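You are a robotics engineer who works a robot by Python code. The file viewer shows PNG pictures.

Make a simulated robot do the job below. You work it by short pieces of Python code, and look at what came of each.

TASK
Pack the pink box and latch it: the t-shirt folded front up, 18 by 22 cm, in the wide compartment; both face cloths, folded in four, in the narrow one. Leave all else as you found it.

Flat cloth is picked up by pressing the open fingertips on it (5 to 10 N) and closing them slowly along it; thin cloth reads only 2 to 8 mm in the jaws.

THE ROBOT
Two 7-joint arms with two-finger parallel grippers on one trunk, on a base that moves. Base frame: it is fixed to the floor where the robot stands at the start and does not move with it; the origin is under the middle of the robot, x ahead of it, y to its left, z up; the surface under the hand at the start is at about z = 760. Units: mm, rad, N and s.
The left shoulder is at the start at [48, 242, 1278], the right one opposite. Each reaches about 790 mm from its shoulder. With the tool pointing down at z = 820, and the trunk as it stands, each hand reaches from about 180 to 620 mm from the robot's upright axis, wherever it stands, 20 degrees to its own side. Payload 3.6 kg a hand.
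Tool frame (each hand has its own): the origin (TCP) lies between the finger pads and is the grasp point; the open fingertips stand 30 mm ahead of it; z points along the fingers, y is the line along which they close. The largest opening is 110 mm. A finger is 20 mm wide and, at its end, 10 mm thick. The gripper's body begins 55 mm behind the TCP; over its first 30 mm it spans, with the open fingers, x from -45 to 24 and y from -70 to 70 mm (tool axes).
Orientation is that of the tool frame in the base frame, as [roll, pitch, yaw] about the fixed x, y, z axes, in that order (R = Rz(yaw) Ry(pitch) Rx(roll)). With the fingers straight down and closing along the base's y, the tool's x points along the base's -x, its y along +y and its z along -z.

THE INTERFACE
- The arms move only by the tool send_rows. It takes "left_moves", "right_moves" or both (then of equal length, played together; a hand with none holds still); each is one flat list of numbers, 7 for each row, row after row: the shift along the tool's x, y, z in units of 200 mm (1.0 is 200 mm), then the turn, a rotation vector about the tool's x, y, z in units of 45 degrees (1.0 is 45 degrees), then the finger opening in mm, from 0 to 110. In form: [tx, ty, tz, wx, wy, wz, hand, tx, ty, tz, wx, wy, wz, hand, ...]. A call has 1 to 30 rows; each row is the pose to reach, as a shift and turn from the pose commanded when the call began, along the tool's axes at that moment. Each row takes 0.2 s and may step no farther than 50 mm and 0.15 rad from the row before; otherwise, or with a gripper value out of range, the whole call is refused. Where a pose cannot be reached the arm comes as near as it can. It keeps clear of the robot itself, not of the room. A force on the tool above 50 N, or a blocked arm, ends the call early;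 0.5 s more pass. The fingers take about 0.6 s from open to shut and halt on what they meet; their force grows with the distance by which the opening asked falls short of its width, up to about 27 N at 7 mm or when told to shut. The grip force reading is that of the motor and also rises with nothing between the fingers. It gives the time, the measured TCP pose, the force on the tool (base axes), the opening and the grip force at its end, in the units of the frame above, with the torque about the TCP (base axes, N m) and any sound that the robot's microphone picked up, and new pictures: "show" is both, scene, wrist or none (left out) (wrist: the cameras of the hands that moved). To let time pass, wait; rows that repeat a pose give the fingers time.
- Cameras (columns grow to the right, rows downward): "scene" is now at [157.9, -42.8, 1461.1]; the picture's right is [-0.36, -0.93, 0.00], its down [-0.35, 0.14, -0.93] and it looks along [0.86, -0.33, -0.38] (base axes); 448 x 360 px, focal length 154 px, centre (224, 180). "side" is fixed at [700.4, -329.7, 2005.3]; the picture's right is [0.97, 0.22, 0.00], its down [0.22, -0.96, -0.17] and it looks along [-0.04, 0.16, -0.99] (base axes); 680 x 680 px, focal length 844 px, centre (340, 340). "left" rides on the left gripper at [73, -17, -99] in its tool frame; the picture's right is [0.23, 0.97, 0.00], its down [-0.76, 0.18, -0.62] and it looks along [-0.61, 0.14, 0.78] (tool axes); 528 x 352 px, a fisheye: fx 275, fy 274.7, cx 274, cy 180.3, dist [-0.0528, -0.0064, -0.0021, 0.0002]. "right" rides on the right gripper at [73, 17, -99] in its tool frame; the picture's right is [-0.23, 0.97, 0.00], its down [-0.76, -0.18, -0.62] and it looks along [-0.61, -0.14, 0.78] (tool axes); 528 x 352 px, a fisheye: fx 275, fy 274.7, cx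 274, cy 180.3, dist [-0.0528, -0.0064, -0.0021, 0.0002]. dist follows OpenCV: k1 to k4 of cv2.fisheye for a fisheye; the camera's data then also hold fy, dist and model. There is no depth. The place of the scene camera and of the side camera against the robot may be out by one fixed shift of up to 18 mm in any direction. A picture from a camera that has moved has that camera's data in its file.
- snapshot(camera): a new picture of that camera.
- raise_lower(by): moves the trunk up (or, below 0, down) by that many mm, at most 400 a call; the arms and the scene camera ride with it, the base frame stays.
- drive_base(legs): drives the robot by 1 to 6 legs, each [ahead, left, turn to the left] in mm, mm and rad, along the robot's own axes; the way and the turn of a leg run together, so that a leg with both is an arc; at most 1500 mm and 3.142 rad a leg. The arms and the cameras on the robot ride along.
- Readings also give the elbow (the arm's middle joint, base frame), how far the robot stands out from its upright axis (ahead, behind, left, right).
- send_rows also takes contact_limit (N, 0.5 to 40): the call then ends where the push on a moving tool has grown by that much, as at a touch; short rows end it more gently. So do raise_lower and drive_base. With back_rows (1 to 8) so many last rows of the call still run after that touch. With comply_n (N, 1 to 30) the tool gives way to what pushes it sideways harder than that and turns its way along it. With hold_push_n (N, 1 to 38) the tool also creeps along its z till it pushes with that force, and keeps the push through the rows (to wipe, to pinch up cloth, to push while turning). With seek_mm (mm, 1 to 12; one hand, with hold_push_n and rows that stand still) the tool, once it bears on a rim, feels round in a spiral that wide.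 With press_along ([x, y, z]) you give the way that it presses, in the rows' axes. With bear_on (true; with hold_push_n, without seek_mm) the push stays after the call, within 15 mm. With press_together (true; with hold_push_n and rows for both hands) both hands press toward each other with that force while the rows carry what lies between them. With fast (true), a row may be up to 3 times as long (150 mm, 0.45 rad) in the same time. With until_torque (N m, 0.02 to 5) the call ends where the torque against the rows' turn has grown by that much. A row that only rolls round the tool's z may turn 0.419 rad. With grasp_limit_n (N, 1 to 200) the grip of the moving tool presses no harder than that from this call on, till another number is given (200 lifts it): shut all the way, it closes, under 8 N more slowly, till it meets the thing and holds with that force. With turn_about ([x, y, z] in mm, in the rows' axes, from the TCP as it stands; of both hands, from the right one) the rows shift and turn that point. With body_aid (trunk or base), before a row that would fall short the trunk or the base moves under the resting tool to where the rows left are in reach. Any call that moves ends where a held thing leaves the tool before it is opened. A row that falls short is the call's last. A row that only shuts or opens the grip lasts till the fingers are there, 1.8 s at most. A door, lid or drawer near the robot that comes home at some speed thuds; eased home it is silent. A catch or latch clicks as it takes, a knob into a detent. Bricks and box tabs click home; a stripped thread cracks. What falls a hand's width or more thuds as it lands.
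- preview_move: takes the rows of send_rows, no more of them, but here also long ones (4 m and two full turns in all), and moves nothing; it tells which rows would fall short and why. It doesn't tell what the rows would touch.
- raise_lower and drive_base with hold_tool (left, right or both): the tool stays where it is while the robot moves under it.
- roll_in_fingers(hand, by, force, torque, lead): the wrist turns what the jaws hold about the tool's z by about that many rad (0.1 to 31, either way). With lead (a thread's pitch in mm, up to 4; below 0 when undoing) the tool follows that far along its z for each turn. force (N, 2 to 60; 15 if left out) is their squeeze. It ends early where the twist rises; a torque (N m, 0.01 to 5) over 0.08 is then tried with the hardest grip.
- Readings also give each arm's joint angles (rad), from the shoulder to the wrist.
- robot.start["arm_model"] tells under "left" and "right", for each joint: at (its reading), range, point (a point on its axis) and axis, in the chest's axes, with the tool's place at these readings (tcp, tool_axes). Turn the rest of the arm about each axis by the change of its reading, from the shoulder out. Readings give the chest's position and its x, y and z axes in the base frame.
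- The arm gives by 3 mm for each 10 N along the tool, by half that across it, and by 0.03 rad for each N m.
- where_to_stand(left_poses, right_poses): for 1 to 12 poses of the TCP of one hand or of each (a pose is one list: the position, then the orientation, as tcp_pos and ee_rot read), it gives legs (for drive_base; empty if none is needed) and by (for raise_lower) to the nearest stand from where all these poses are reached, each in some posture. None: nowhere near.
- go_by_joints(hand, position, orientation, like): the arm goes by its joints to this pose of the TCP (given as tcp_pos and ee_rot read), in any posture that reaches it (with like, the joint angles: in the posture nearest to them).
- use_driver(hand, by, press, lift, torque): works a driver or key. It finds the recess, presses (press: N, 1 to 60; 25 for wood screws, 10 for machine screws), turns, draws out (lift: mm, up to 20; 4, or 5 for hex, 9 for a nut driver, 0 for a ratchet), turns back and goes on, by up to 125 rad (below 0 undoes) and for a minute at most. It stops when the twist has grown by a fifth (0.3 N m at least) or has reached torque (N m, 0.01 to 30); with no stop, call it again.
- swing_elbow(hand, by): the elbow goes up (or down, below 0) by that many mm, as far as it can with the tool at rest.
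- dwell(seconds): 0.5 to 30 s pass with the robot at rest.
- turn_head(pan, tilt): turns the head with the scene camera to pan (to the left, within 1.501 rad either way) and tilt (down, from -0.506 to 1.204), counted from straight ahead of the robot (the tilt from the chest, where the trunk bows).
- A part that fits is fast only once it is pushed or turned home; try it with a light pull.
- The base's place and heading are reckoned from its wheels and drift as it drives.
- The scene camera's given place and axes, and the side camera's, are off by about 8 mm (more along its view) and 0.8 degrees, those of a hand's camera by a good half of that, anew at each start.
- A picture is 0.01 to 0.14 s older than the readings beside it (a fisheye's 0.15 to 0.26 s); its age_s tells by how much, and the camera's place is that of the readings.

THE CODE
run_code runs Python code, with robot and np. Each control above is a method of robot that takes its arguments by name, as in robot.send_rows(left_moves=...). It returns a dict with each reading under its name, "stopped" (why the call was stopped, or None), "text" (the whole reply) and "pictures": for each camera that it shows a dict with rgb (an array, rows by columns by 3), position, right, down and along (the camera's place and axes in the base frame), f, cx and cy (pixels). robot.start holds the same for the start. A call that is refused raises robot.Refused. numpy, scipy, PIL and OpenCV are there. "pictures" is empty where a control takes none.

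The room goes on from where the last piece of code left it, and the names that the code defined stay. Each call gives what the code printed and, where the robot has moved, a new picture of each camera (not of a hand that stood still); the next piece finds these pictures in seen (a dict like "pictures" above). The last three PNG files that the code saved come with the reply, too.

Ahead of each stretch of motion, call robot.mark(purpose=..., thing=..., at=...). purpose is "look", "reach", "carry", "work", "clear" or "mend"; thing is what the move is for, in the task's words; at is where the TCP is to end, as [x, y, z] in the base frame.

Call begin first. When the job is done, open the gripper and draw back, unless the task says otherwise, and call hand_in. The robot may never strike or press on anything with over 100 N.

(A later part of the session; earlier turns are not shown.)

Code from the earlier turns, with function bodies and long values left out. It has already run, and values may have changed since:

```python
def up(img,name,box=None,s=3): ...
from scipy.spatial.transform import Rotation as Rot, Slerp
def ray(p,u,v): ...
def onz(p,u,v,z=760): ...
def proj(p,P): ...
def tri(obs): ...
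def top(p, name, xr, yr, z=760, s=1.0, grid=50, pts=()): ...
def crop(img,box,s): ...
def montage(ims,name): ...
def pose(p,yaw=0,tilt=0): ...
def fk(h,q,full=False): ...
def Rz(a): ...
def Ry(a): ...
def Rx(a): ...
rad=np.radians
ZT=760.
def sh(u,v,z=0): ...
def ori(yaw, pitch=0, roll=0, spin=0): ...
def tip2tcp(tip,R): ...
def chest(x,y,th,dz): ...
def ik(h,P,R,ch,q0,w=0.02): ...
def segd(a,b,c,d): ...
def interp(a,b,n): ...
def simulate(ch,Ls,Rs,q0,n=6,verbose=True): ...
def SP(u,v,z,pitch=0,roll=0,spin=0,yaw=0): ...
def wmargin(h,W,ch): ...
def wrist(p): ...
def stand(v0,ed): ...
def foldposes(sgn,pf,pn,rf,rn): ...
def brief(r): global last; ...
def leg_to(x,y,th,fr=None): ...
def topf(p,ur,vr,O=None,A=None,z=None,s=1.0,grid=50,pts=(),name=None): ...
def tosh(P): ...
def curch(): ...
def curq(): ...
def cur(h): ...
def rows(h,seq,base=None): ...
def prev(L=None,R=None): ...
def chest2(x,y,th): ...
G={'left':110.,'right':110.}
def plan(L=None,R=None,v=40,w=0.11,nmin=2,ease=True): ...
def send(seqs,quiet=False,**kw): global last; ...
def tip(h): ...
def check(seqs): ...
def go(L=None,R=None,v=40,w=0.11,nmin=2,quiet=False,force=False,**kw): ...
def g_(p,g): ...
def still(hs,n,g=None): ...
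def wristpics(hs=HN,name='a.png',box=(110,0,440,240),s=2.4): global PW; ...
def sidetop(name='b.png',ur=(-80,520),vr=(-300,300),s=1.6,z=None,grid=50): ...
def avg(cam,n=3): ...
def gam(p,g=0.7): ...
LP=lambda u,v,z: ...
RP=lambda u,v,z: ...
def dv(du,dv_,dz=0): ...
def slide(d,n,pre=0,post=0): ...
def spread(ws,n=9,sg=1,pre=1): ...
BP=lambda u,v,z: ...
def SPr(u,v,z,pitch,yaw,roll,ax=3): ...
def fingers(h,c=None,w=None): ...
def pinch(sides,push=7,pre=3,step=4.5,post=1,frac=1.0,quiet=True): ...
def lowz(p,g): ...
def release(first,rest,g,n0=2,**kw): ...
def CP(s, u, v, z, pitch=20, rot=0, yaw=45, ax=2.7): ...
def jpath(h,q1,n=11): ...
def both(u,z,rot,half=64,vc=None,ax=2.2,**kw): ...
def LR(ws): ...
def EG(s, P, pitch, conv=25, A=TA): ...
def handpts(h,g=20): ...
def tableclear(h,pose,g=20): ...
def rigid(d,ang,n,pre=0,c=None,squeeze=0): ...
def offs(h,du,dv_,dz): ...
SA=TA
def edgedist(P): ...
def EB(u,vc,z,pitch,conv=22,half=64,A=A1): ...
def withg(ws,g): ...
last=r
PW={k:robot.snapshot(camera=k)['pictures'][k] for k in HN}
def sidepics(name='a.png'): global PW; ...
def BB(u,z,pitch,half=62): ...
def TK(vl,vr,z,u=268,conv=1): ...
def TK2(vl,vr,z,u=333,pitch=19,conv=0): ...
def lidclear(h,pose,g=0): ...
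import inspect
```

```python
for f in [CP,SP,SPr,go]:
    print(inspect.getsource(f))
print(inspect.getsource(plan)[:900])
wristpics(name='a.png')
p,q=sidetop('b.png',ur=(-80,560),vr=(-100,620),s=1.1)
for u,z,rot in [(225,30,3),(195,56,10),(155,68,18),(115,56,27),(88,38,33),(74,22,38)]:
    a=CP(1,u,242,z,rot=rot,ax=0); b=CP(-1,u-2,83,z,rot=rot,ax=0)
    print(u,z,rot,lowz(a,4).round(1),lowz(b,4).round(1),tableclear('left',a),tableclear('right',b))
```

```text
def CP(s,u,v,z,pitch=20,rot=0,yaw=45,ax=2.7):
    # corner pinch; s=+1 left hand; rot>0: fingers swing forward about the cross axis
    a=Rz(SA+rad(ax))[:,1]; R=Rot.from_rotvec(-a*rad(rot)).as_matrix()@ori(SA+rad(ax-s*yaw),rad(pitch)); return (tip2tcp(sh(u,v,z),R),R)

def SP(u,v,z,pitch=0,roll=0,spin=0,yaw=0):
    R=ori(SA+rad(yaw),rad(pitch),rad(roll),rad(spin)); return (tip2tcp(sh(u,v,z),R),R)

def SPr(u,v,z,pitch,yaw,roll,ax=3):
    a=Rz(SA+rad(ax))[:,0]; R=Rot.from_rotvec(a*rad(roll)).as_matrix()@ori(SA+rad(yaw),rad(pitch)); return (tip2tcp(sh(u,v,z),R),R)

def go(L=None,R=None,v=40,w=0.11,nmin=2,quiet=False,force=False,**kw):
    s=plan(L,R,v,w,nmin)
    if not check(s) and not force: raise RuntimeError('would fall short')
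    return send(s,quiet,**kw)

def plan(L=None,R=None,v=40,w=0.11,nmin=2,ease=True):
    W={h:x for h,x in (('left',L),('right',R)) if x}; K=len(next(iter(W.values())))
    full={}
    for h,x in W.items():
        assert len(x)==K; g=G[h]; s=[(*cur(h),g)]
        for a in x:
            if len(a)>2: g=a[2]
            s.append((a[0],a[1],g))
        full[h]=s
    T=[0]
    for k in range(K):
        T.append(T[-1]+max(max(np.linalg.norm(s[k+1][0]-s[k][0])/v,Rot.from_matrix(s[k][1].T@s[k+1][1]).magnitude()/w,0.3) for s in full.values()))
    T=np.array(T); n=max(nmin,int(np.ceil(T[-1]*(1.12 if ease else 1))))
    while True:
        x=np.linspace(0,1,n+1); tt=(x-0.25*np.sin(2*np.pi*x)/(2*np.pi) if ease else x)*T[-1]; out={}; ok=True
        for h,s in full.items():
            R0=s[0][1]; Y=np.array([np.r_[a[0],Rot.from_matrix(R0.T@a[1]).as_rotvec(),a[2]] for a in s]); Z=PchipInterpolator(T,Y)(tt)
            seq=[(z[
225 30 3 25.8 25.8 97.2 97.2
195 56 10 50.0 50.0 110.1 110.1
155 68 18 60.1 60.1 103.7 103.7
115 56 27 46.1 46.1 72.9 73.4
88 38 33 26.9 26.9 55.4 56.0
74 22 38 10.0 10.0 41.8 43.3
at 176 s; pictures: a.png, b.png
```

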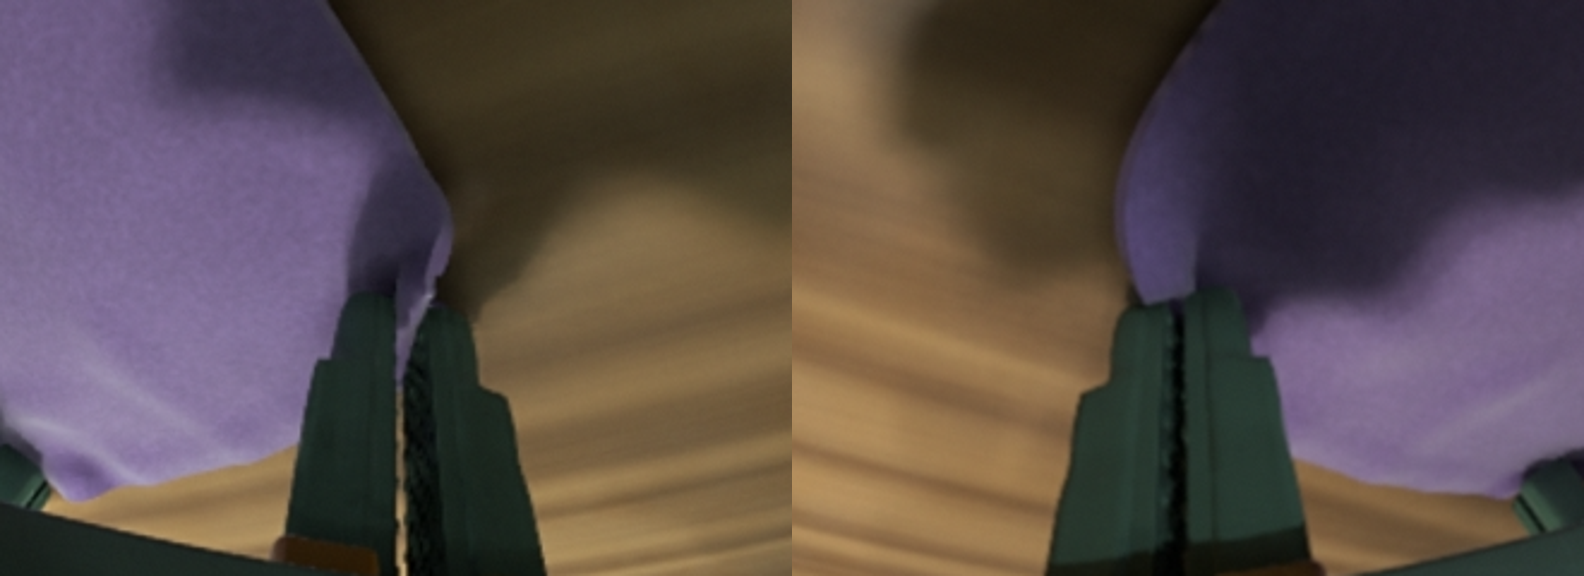

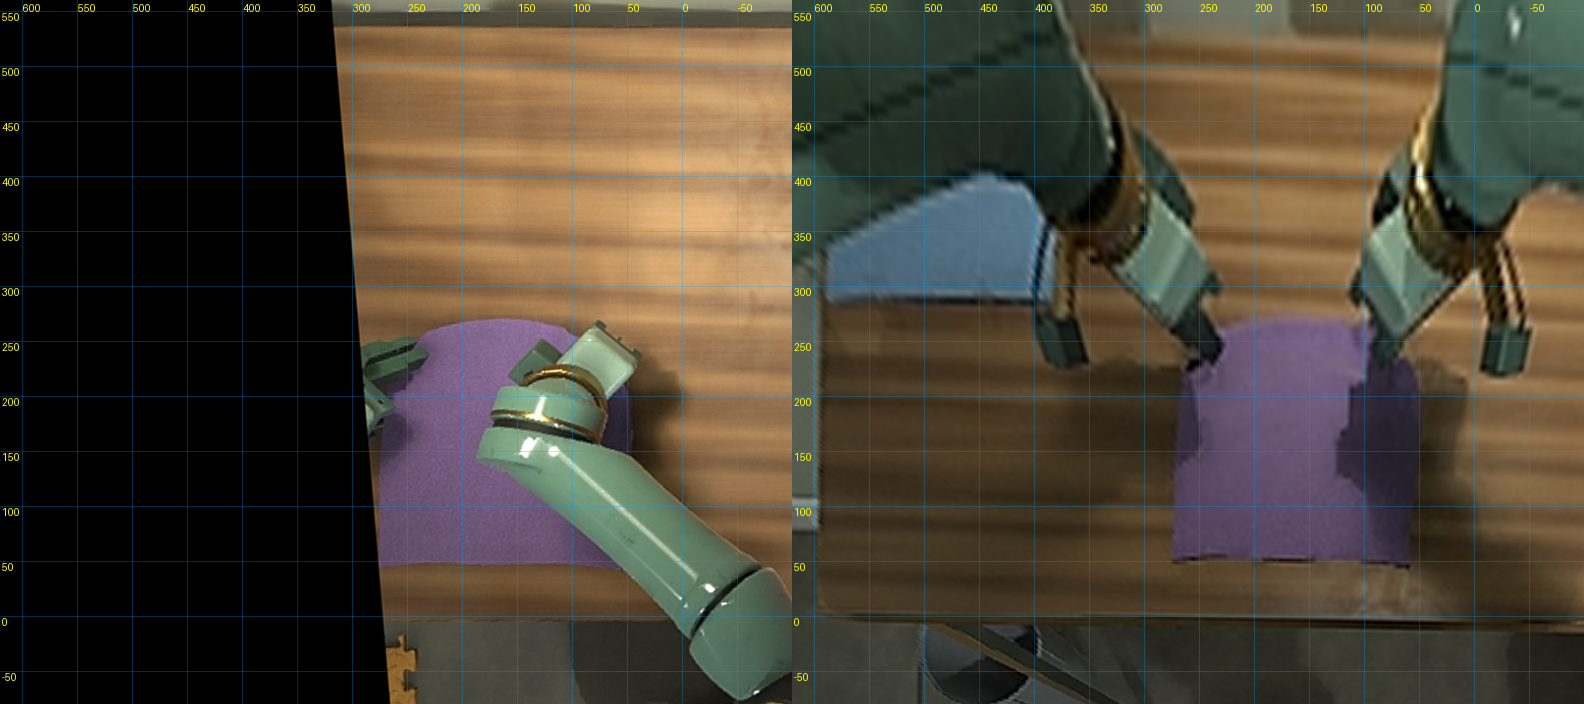

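```python
robot.mark(purpose='work',thing='face cloth',at=CP(-1,76,83,26,rot=36,ax=0)[0].round().tolist())
W=[(232,30,2,239.5,81.5),(200,61,9,240,82),(158,74,17,241,82.5),(118,62,26,242,83),(88,40,33,243,83.5)]
L=[CP(1,u+2,vl,z,rot=r,ax=0) for u,z,r,vl,vr in W]; R=[CP(-1,u-2,vr,z,rot=r,ax=0) for u,z,r,vl,vr in W]
r=go(L,R,v=18,quiet=True)
print(r['left_gripper_force'],r['right_gripper_force'])
wristpics(name='a.png',box=(60,0,490,300),s=1.85)
p,q=sidetop('b.png',ur=(-60,300),vr=(-20,340),s=2.1)
```

```text
13 rows: every row is in reach
t 177.0 stopped stopped in row 4 (right hand): the held thing left the tool; the commanded pose is now the measured one
 l pos [559.0, 359.3, 823.0] rot [3.095, 0.392, 2.482] F [-0.3, -0.9, 0.5] open 4.7 gf 8.0 q [ 1.84  0.56 -1.72  1.47  1.79 -1.2   0.5 ] elb [ 276.  575. 1047.]
 r pos [581.8, 191.1, 824.6] rot [-3.099, 0.382, -2.19] F [0.4, 0.0, 0.3] open 0.4 gf 21.0 q [ 1.81  0.31 -1.68  1.32  1.78 -1.27  0.58] elb [ 385. -110. 1038.]
 base [-75.4, 147.9, 0.122] chest [26.5, 158.7, 1060.8] out [698.0, 325.0, 455.0, 378.0]
 left joints allow a turn about the tool's z of: [3.491, -2.793]
 right joints allow a turn about the tool's z of: [2.443, -3.491]
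 stopped in row 4 (right hand): the held thing left the tool; the commanded pose is now the measured one
   left tip [224.7 237.7  35.3] err [146.4  15.8   3.3] F [-0.3, -0.9, 0.5] open 4.7
   right tip [222.9  82.4  36.8] err [148.3  20.4   4.9] F [0.4, 0.0, 0.3] open 0.4
8.0 21.0
at 177 s; pictures: scene, right, left, side, a.png, b.png
```

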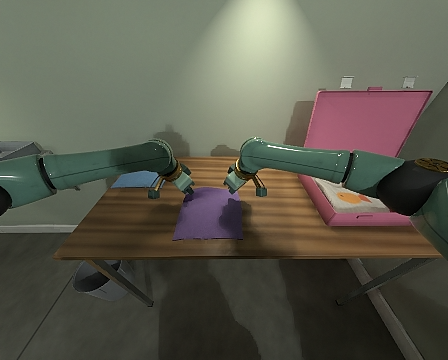

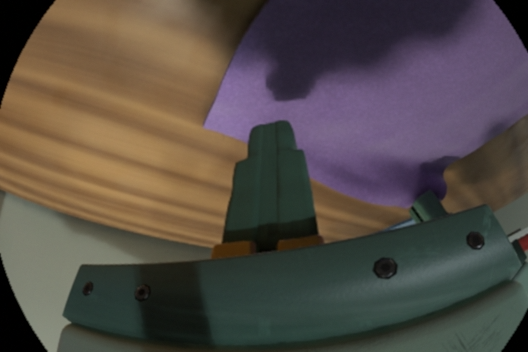

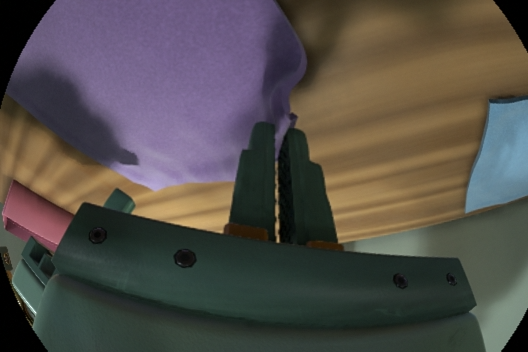

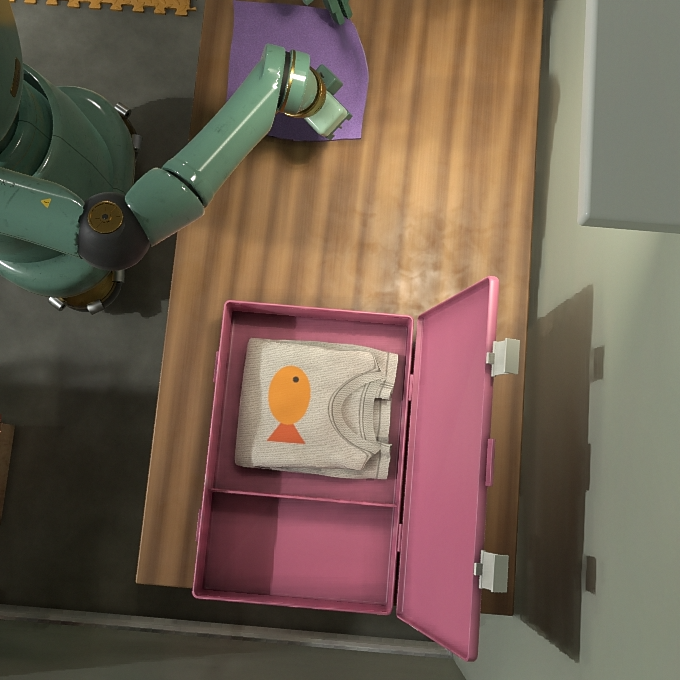

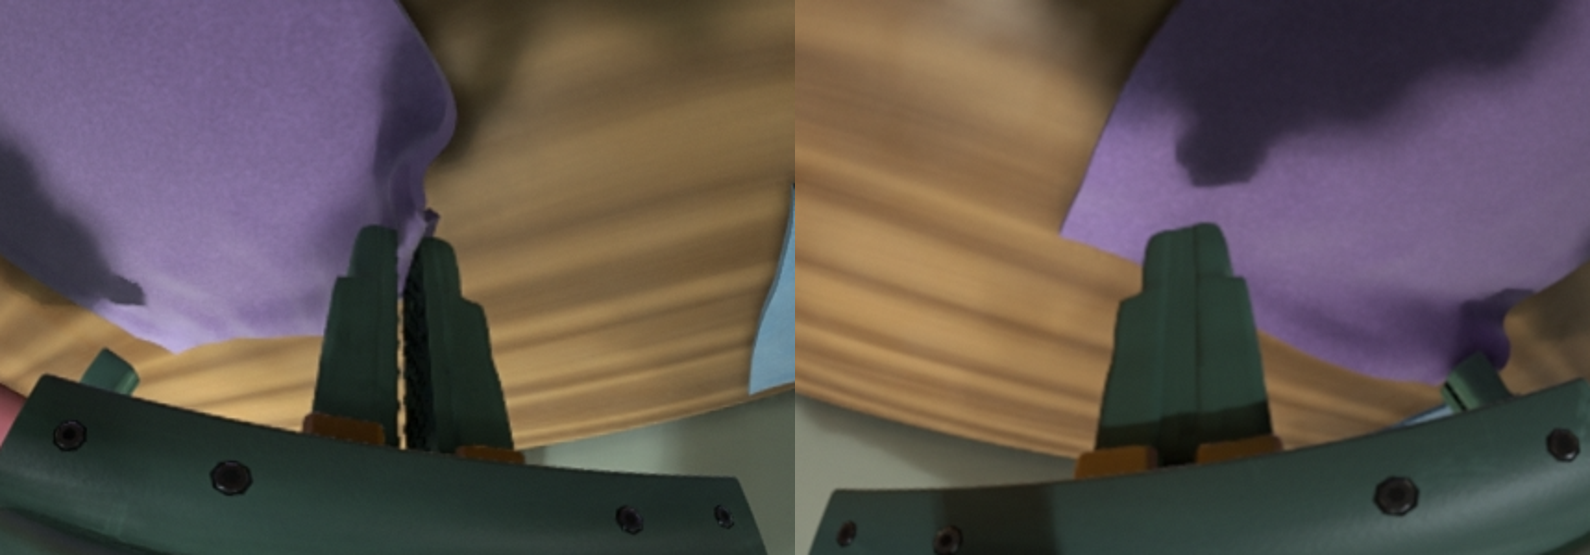

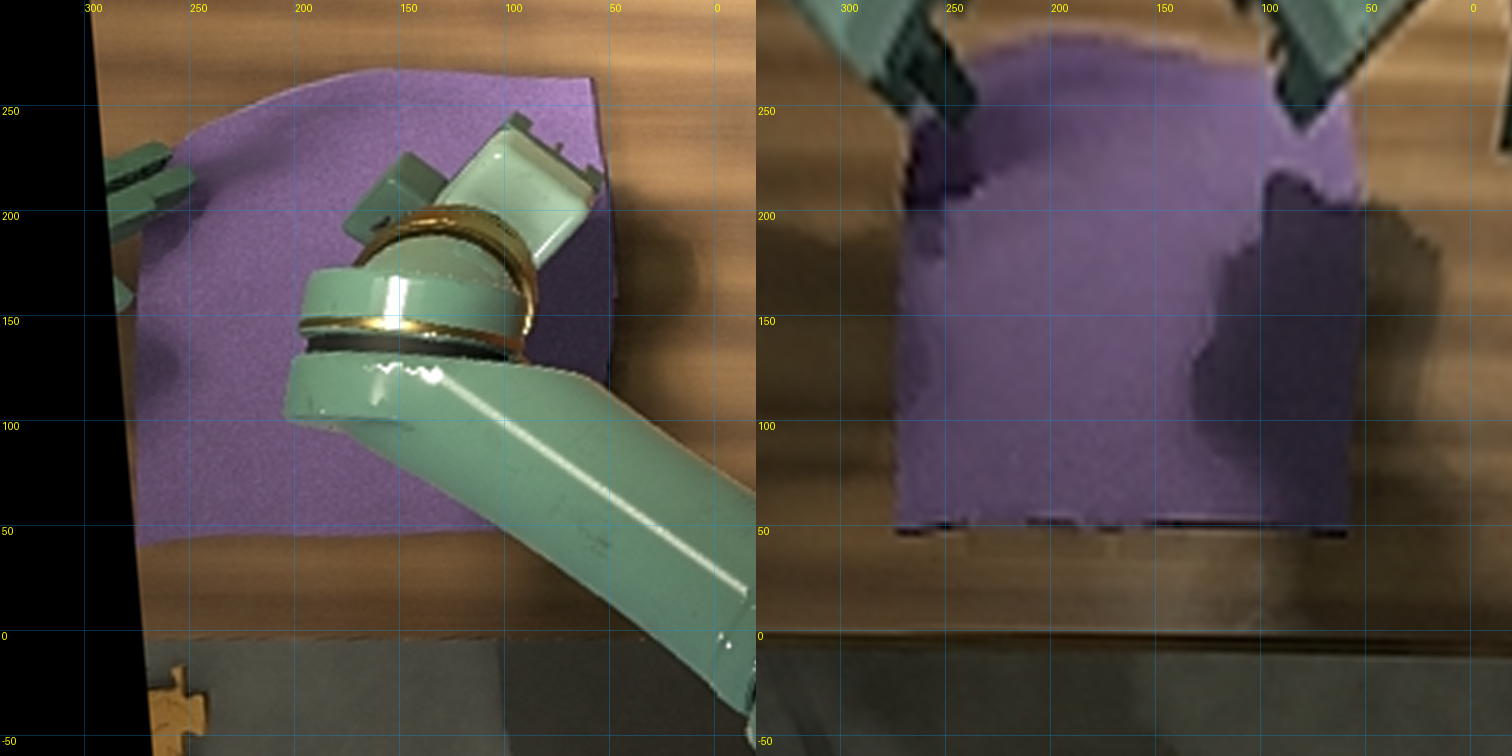

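```python
montage([topf(PW['right'],(160,300),(0,160),z=ZT+4,s=5,grid=20,pts=fingers('right')),topf(PW['left'],(160,300),(160,320),z=ZT+4,s=5,grid=20,pts=fingers('left'))],'a.png')
print(tosh(onz(PW['right'],204,127,ZT+4)))
for pit in (5,10,15): prev(R=[CP(-1,232,87,6,pitch=pit,ax=0)]); print(lowz(CP(-1,232,87,6,pitch=pit,ax=0),42))
print([j['range'] for j in robot.start['arm_model']['right']['joints']] if 'joints' in robot.start['arm_model']['right'] else robot.start['arm_model']['right'].keys())
```

```text
[265.568  55.252   4.   ]
every row is in reach
5.128442572523419
every row is in reach
4.2635182233306965
every row is in reach
3.4118095489747926
dict_keys(['at', 'range', 'point', 'axis', 'slides', 'tcp', 'tool_axes'])
at 177 s; pictures: scene, side, a.png
```

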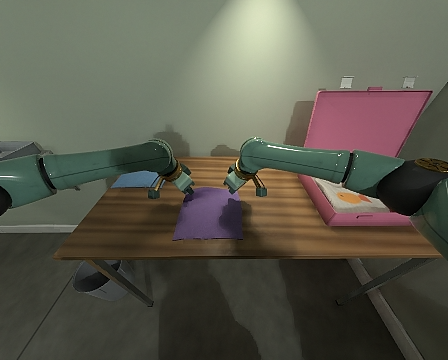

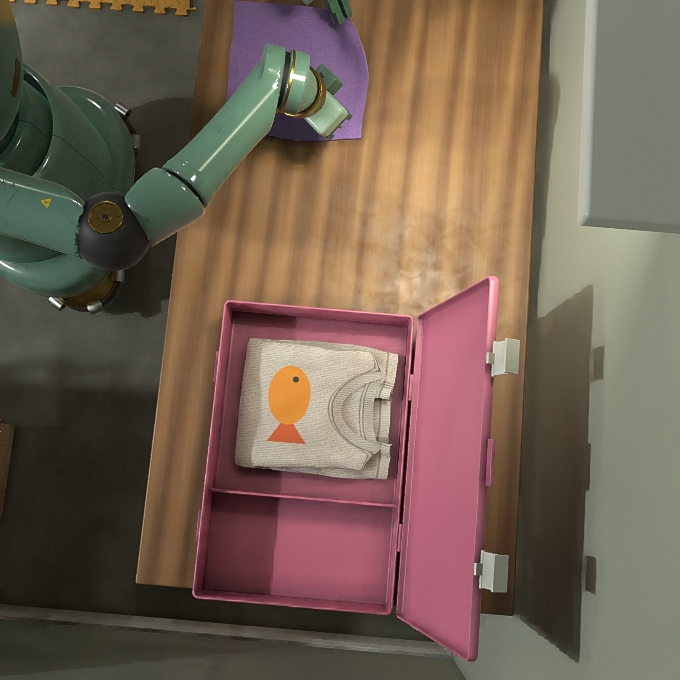

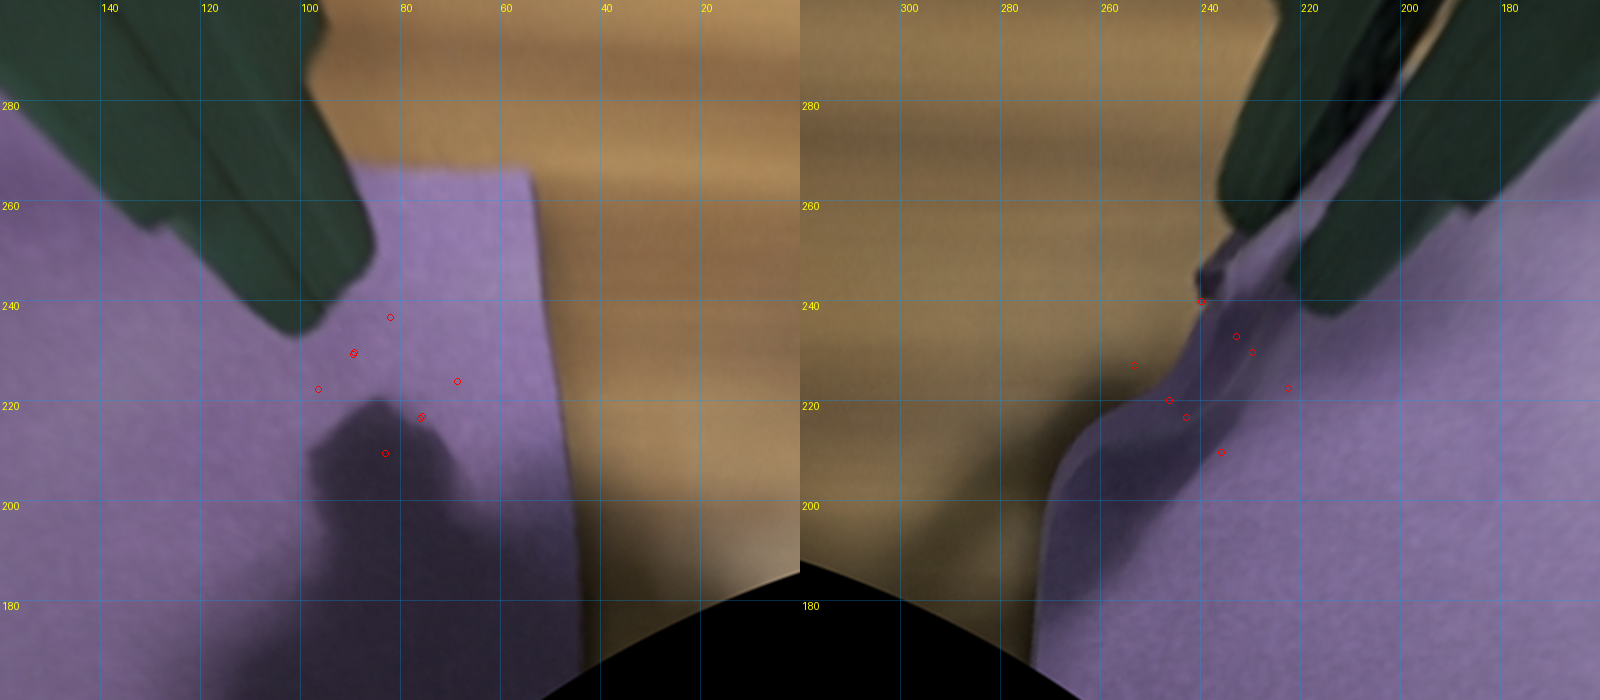

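```python
P=CP(-1,237,83,8,pitch=8,ax=0)
robot.mark(purpose='mend',thing='face cloth',at=P[0].round().tolist())
r=go(R=[g_(CP(-1,233,83,26,pitch=11,ax=0),40),g_(P,40)],v=12,w=0.08,quiet=True)
r=pinch({'right':1},push=8,pre=3,post=2)
print(r['right_gripper_force'],r['left_gripper_force'],r['left_opening'])
wristpics(name='a.png')
```

```text
5 rows: every row is in reach
   right tip [234.7  83.1   7.6] err [-2.3 -0.3 -0.4] F [-0.7, 0.1, 0.7] open 39.6
   right tip [224.8  96.1   2.6] err [ 2.3  1.  -5. ] F [1.2, -2.0, 9.5] open 4.6
27.4 7.4 4.7
at 181 s; pictures: scene, right, side, a.png
```

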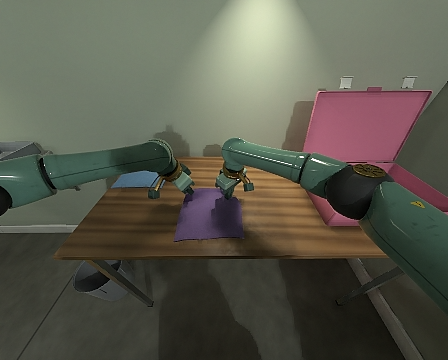

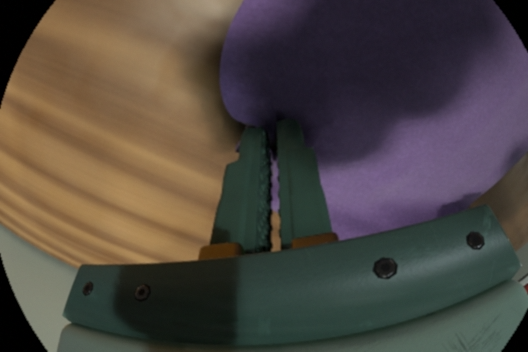

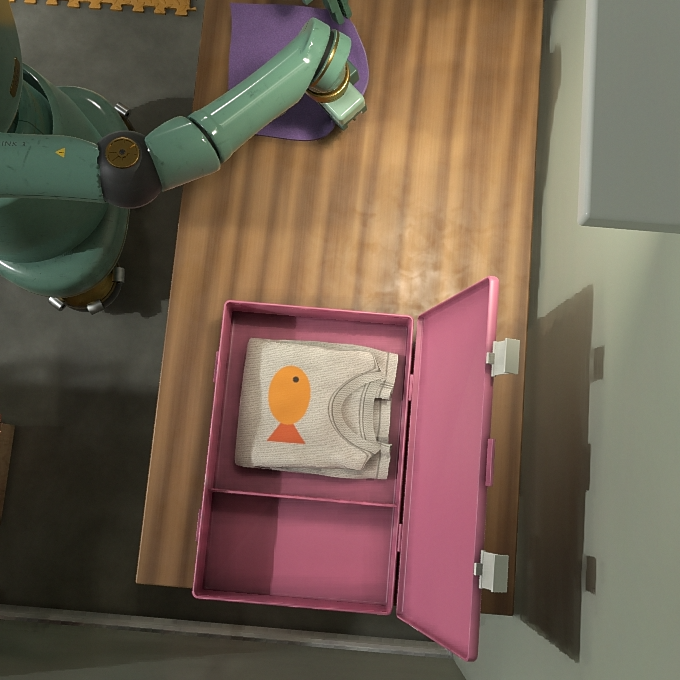

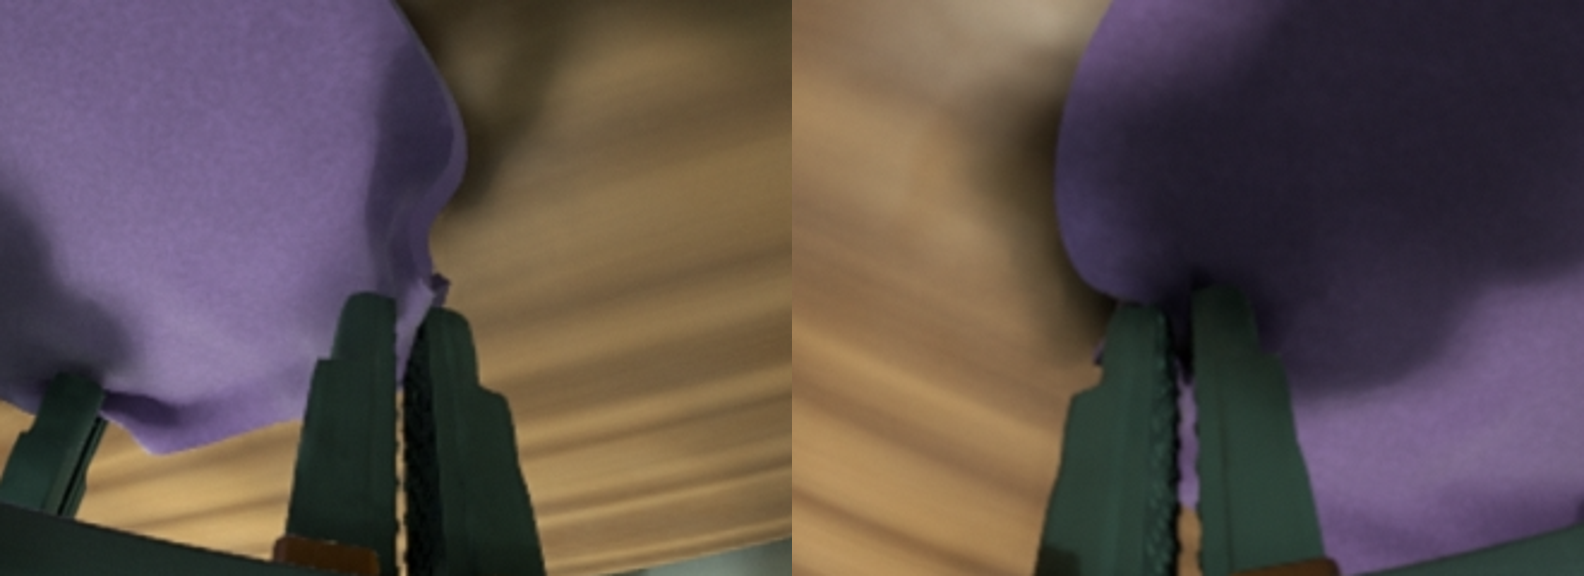

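```python
robot.mark(purpose='work',thing='face cloth',at=CP(-1,90,96,26,rot=36,ax=0)[0].round().tolist())
WL=[(219,41,5,238),(197,62,10,239),(158,73,17,240),(118,62,26,241),(90,41,33,241)]
WR=[(214,27,3,96.5,9),(190,49,9,97,11),(158,58,17,97,13),(126,51,26,97,15),(102,36,33,97,17)]
L=[CP(1,u,v,z,rot=r,ax=0) for u,z,r,v in WL]; R=[CP(-1,u,v,z,rot=r,pitch=p,ax=0) for u,z,r,v,p in WR]
r=go(L,R,v=16,quiet=True)
print(r['left_gripper_force'],r['right_gripper_force'])
wristpics(name='a.png',box=(60,0,490,300),s=1.85)
p,q=sidetop('b.png',ur=(-60,300),vr=(-20,340),s=2.1)
```

```text
14 rows: every row is in reach
   left tip [ 90.4 239.7  40.3] err [ 0.7 -1.2 -0.6] F [-0.3, 0.7, -0.2] open 4.4
   right tip [101.2  96.5  34.4] err [-0.5 -0.7 -1.5] F [-1.0, 0.6, -0.7] open 3.9
7.1 26.8
at 185 s; pictures: scene, right, left, side, a.png, b.png
```

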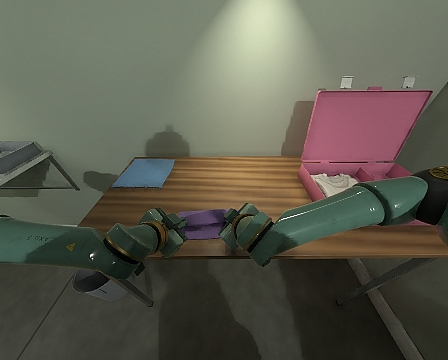

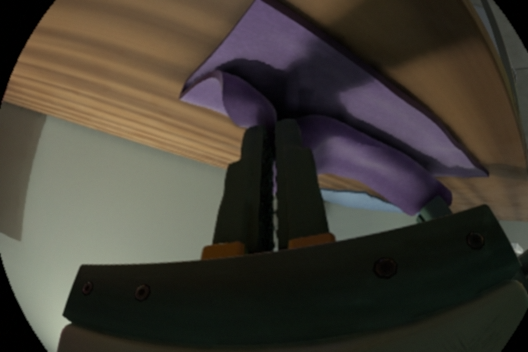

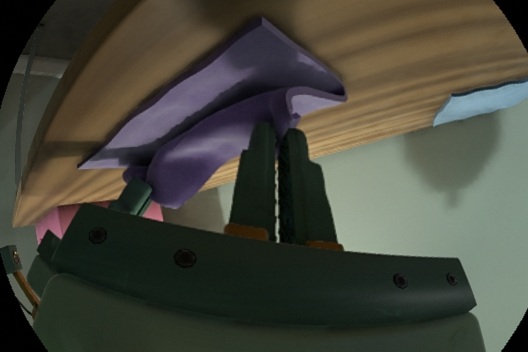

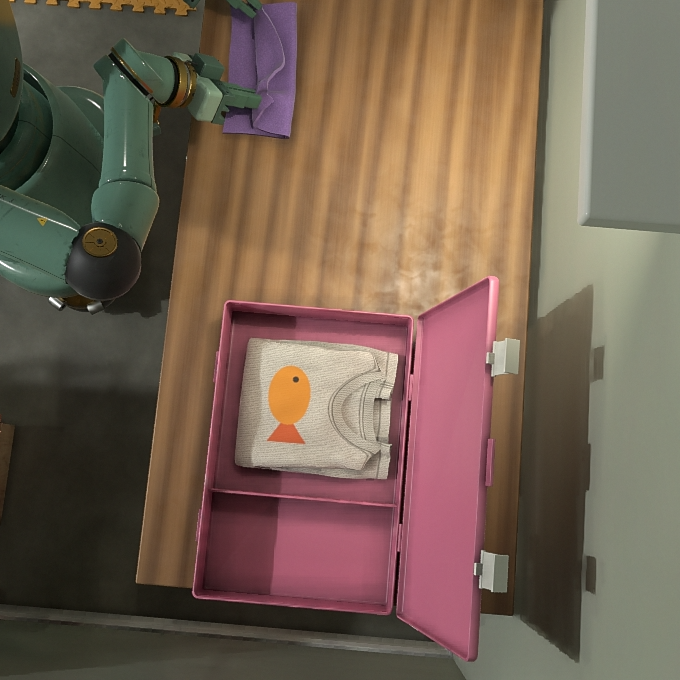

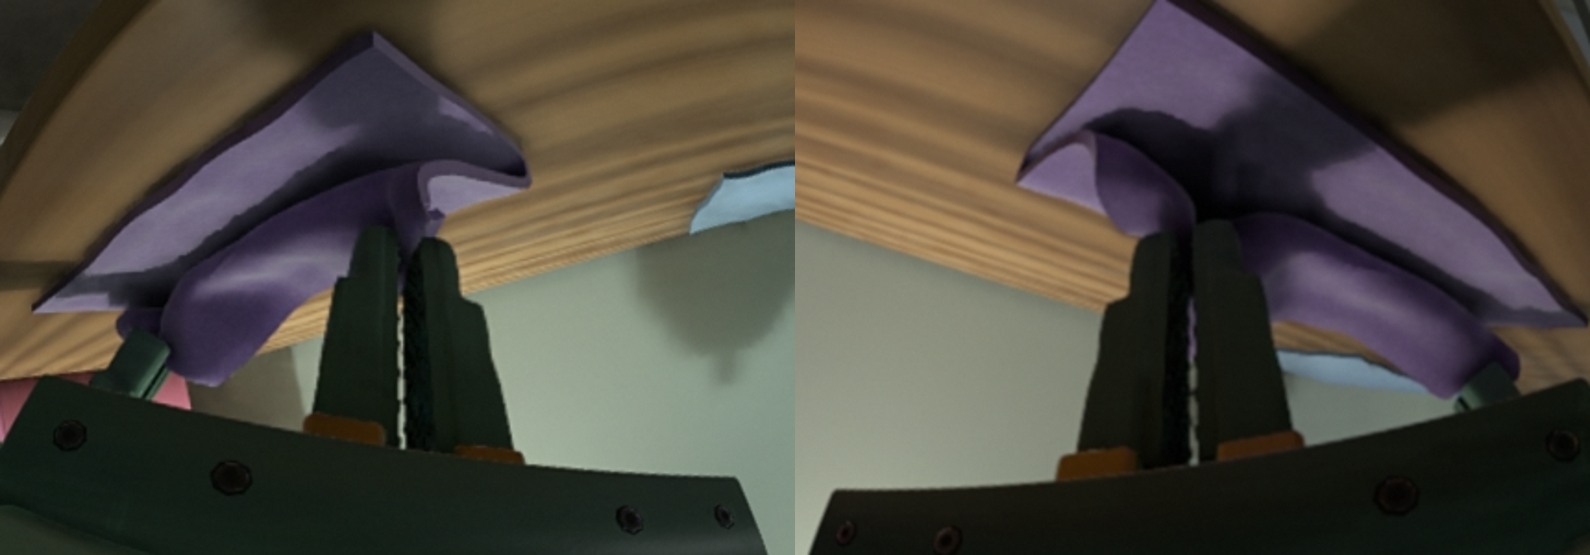

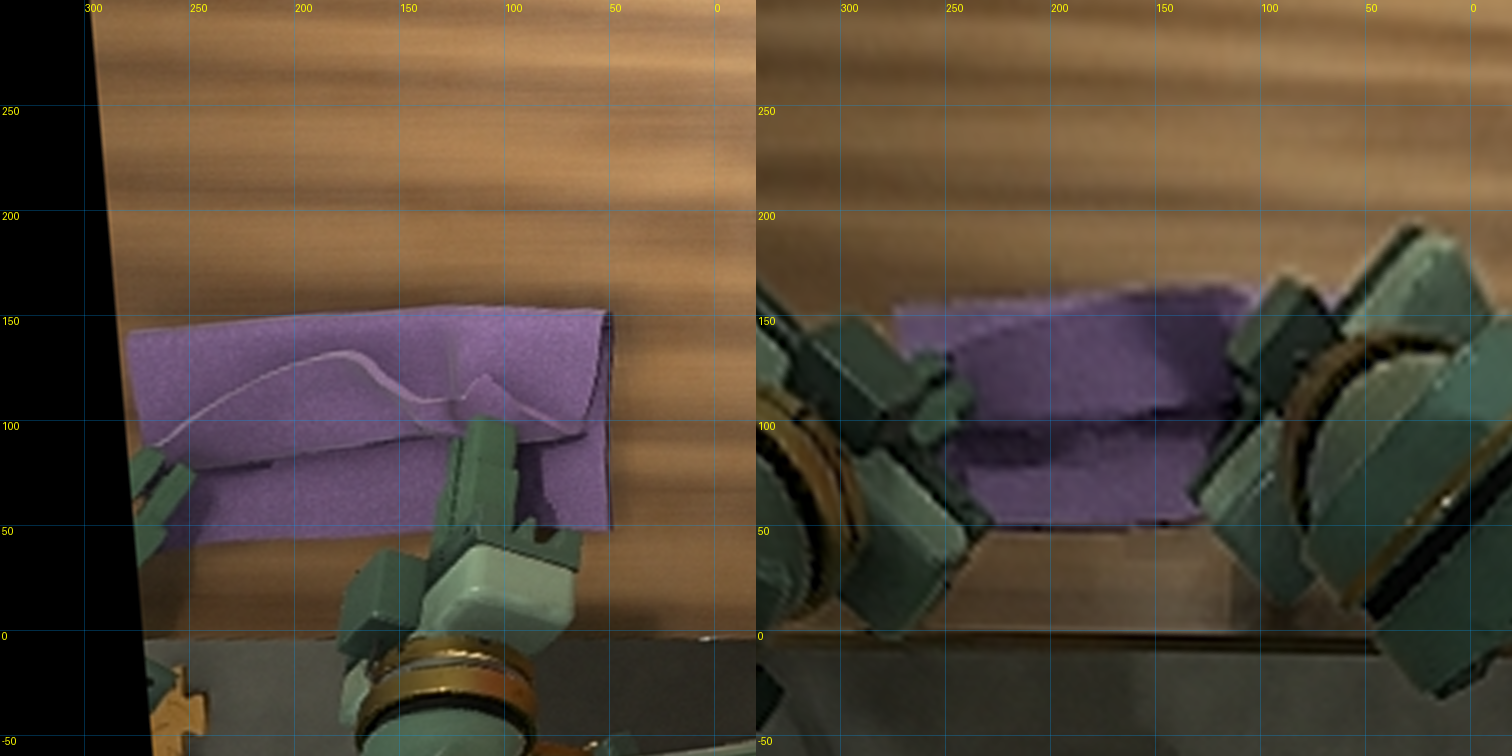

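```python
print(robot.start['arm_model']['right']['range'])
for rot,ul,ur,z in [(55,80,96,42),(70,72,90,42),(80,66,86,40),(90,64,84,38),(100,64,84,38)]:
    a=CP(1,ul,241,z,rot=rot,pitch=15,ax=0); b=CP(-1,ur,97,z,rot=rot,pitch=15,ax=0)
    print(rot,tableclear('left',a,8),tableclear('right',b,8),tableclear('right',b,20),(Rz(-SA)@b[1][:,2]).round(2)); prev([g_(a,0)],[g_(b,0)])
sidepics('a.png')
crop(p['rgb'],(200,0,320,150),7).save('b.png')
```

```text
[[-1.15192, 2.96706], [-0.40143, 2.56563], [-2.56563, 2.56563], [0.03491, 2.51327], [-2.86234, 2.86234], [-2.86234, 2.86234], [-3.00197, 3.00197]]
55 31.4 22.3 22.3 [ 0.9   0.18 -0.4 ]
every row is in reach
70 22.2 4.2 4.2 [ 0.97  0.18 -0.16]
every row is in reach
80 14.5 -24.2 -24.2 [0.98 0.18 0.01]
every row is in reach
90 7.9 -74.1 -74.1 [0.97 0.18 0.18]
every row is in reach
100 -87.4 -92.1 -92.1 [0.92 0.18 0.35]
every row is in reach
at 185 s; pictures: scene, side, a.png, b.png
```

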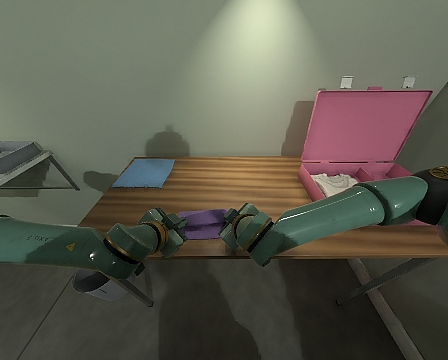

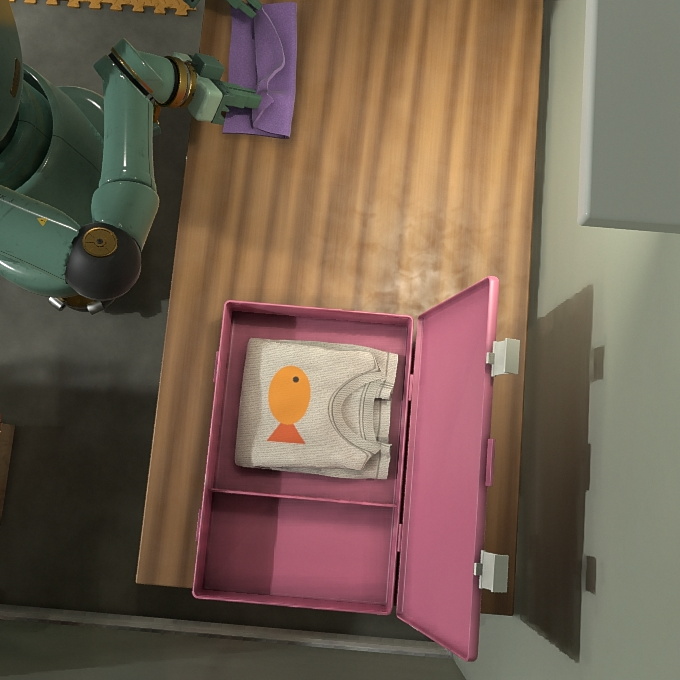

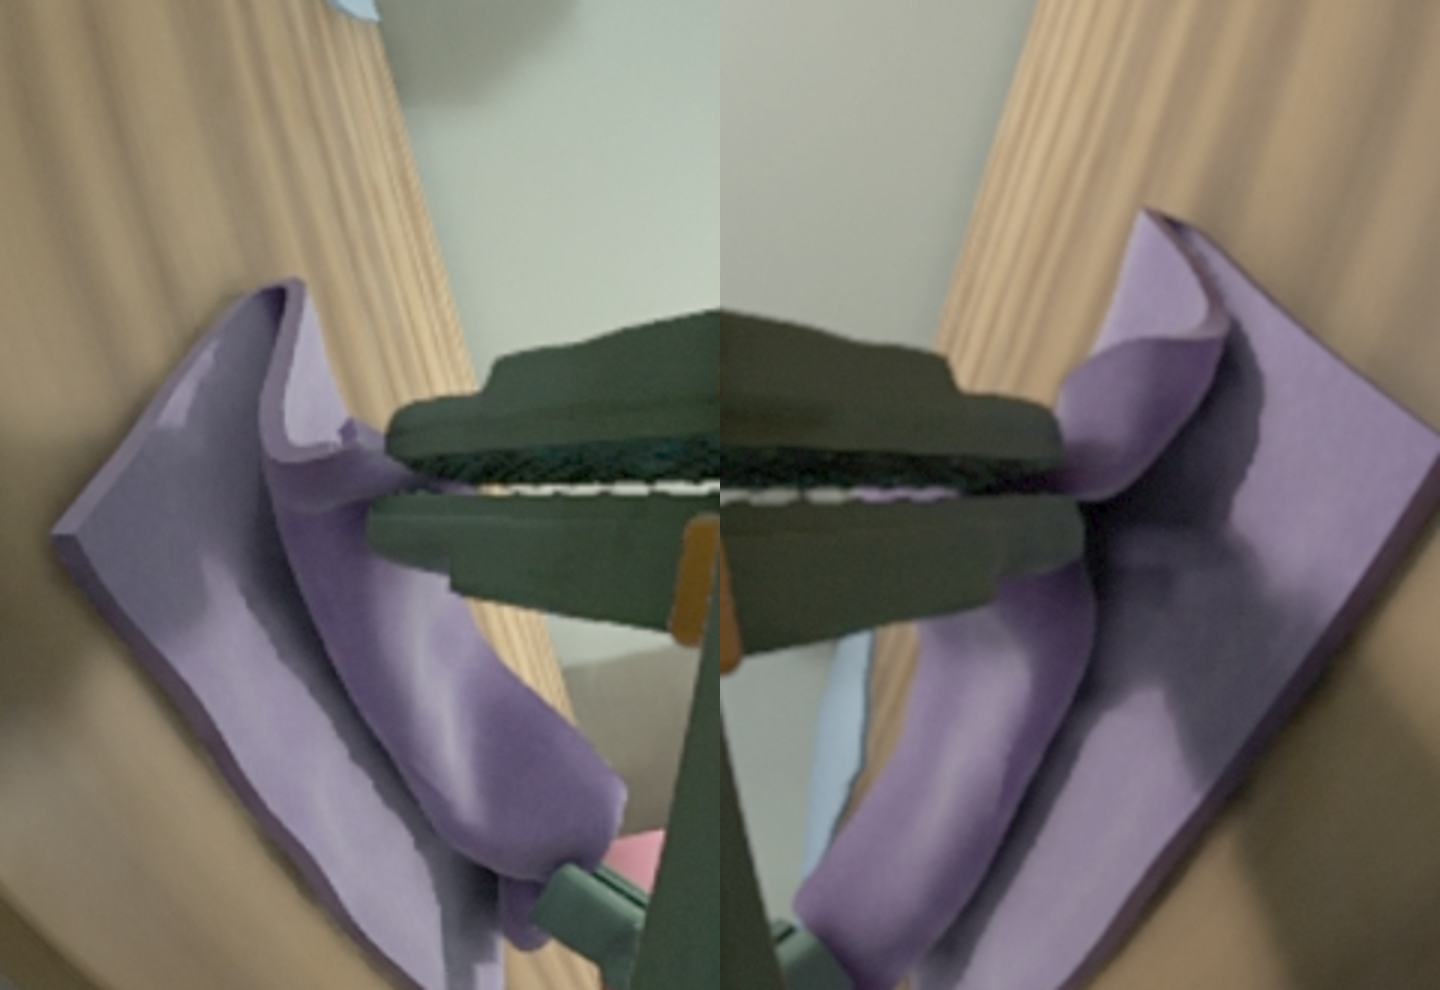

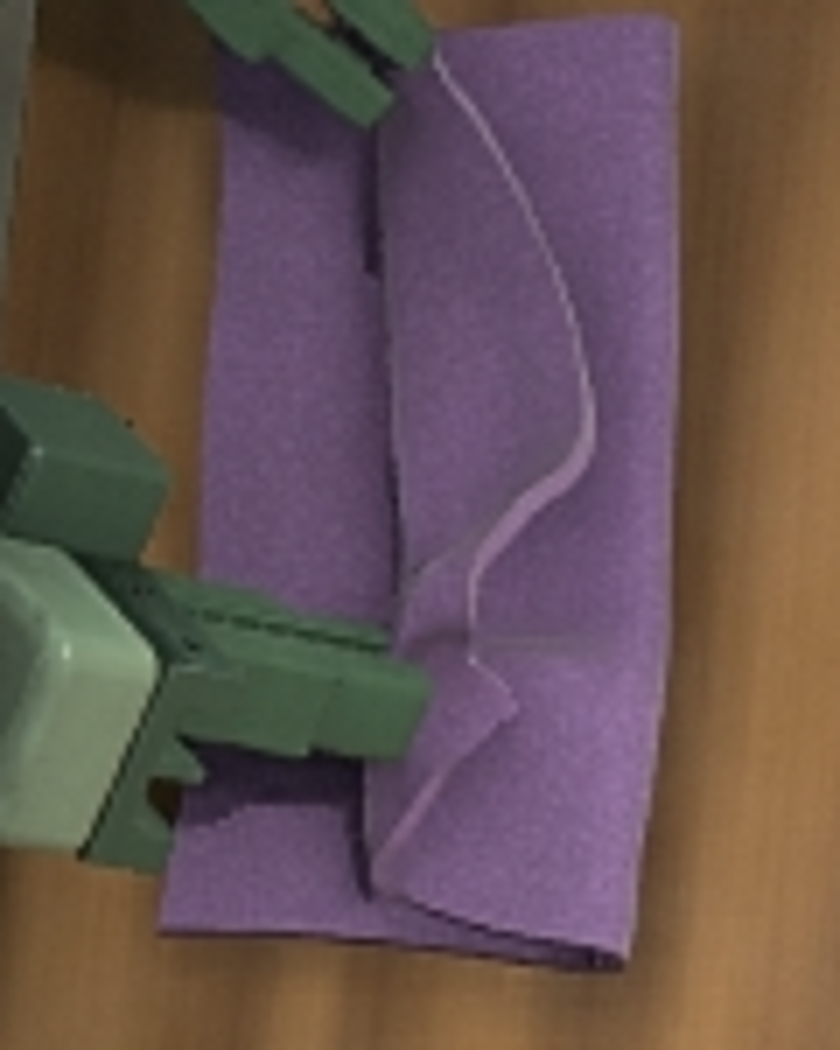

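```python
def CQ(s,u,v,z,rot,yaw,conv=13):
    R=Rz(-s*rad(conv))@CP(s,u,v,z,pitch=0,rot=rot,yaw=yaw,ax=0)[1]; return (tip2tcp(sh(u,v,z),R),R)
L=[CQ(1,82,242,43,68,27),CQ(1,72,244,44,90,12)]; R=[CQ(-1,99,96,42,66,27),CQ(-1,95,95,49,88,10)]
s=plan(L,R,v=16,w=0.1)
for h in s: print(h,[tableclear(h,a,8) for a in s[h]],[round(np.degrees(Rot.from_matrix(cur(h)[1].T@a[1]).magnitude())) for a in s[h]])
if min(tableclear(h,a,8) for h in s for a in s[h])>9 and check(s):
    r=send(s,quiet=False)
    wristpics(name='a.png',box=(60,0,490,300),s=1.85)
    p,q=sidetop('b.png',ur=(-60,300),vr=(-20,340),s=2.1)
```

```text
left [np.float64(52.3), np.float64(47.0), np.float64(41.4), np.float64(36.1), np.float64(31.8), np.float64(28.1), np.float64(25.2), np.float64(23.3), np.float64(22.1), np.float64(19.1)] [4, 8, 13, 18, 24, 29, 34, 39, 43, 46]
right [np.float64(48.8), np.float64(42.9), np.float64(36.1), np.float64(28.7), np.float64(22.7), np.float64(19.5), np.float64(17.3), np.float64(14.7), np.float64(13.4), np.float64(11.8)] [4, 8, 13, 19, 24, 30, 35, 40, 44, 48]
10 rows: every row is in reach
t 187.4 stopped None
 l pos [387.1, 340.3, 805.4] rot [1.564, 1.357, 1.483] F [0.4, -0.5, -0.3] open 4.2 gf 7.1 q [ 1.21  0.8  -1.92  2.25 -0.38 -1.76  2.17] elb [172. 624. 900.]
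 r pos [432.5, 182.6, 810.6] rot [-1.764, 1.394, -1.385] F [-0.4, -0.5, 0.4] open 4.0 gf 27.3 q [ 1.42  0.4  -2.02  2.08  0.01 -1.97  2.33] elb [ 348. -139.  918.]
 base [-75.4, 147.9, 0.122] chest [25.5, 159.2, 1059.6] out [542.0, 325.0, 516.0, 407.0]
 left joints allow a turn about the tool's z of: [5.934, -3.316]
 right joints allow a turn about the tool's z of: [2.443, -6.109]
   left tip [ 72.1 244.   45.4] err [ 0.1 -0.1  1.4] F [0.4, -0.5, -0.3] open 4.2
   right tip [94.5 95.  49.6] err [-0.5 -0.2  0.6] F [-0.4, -0.5, 0.4] open 4.0
at 188 s; pictures: scene, right, left, side, a.png, b.png
```

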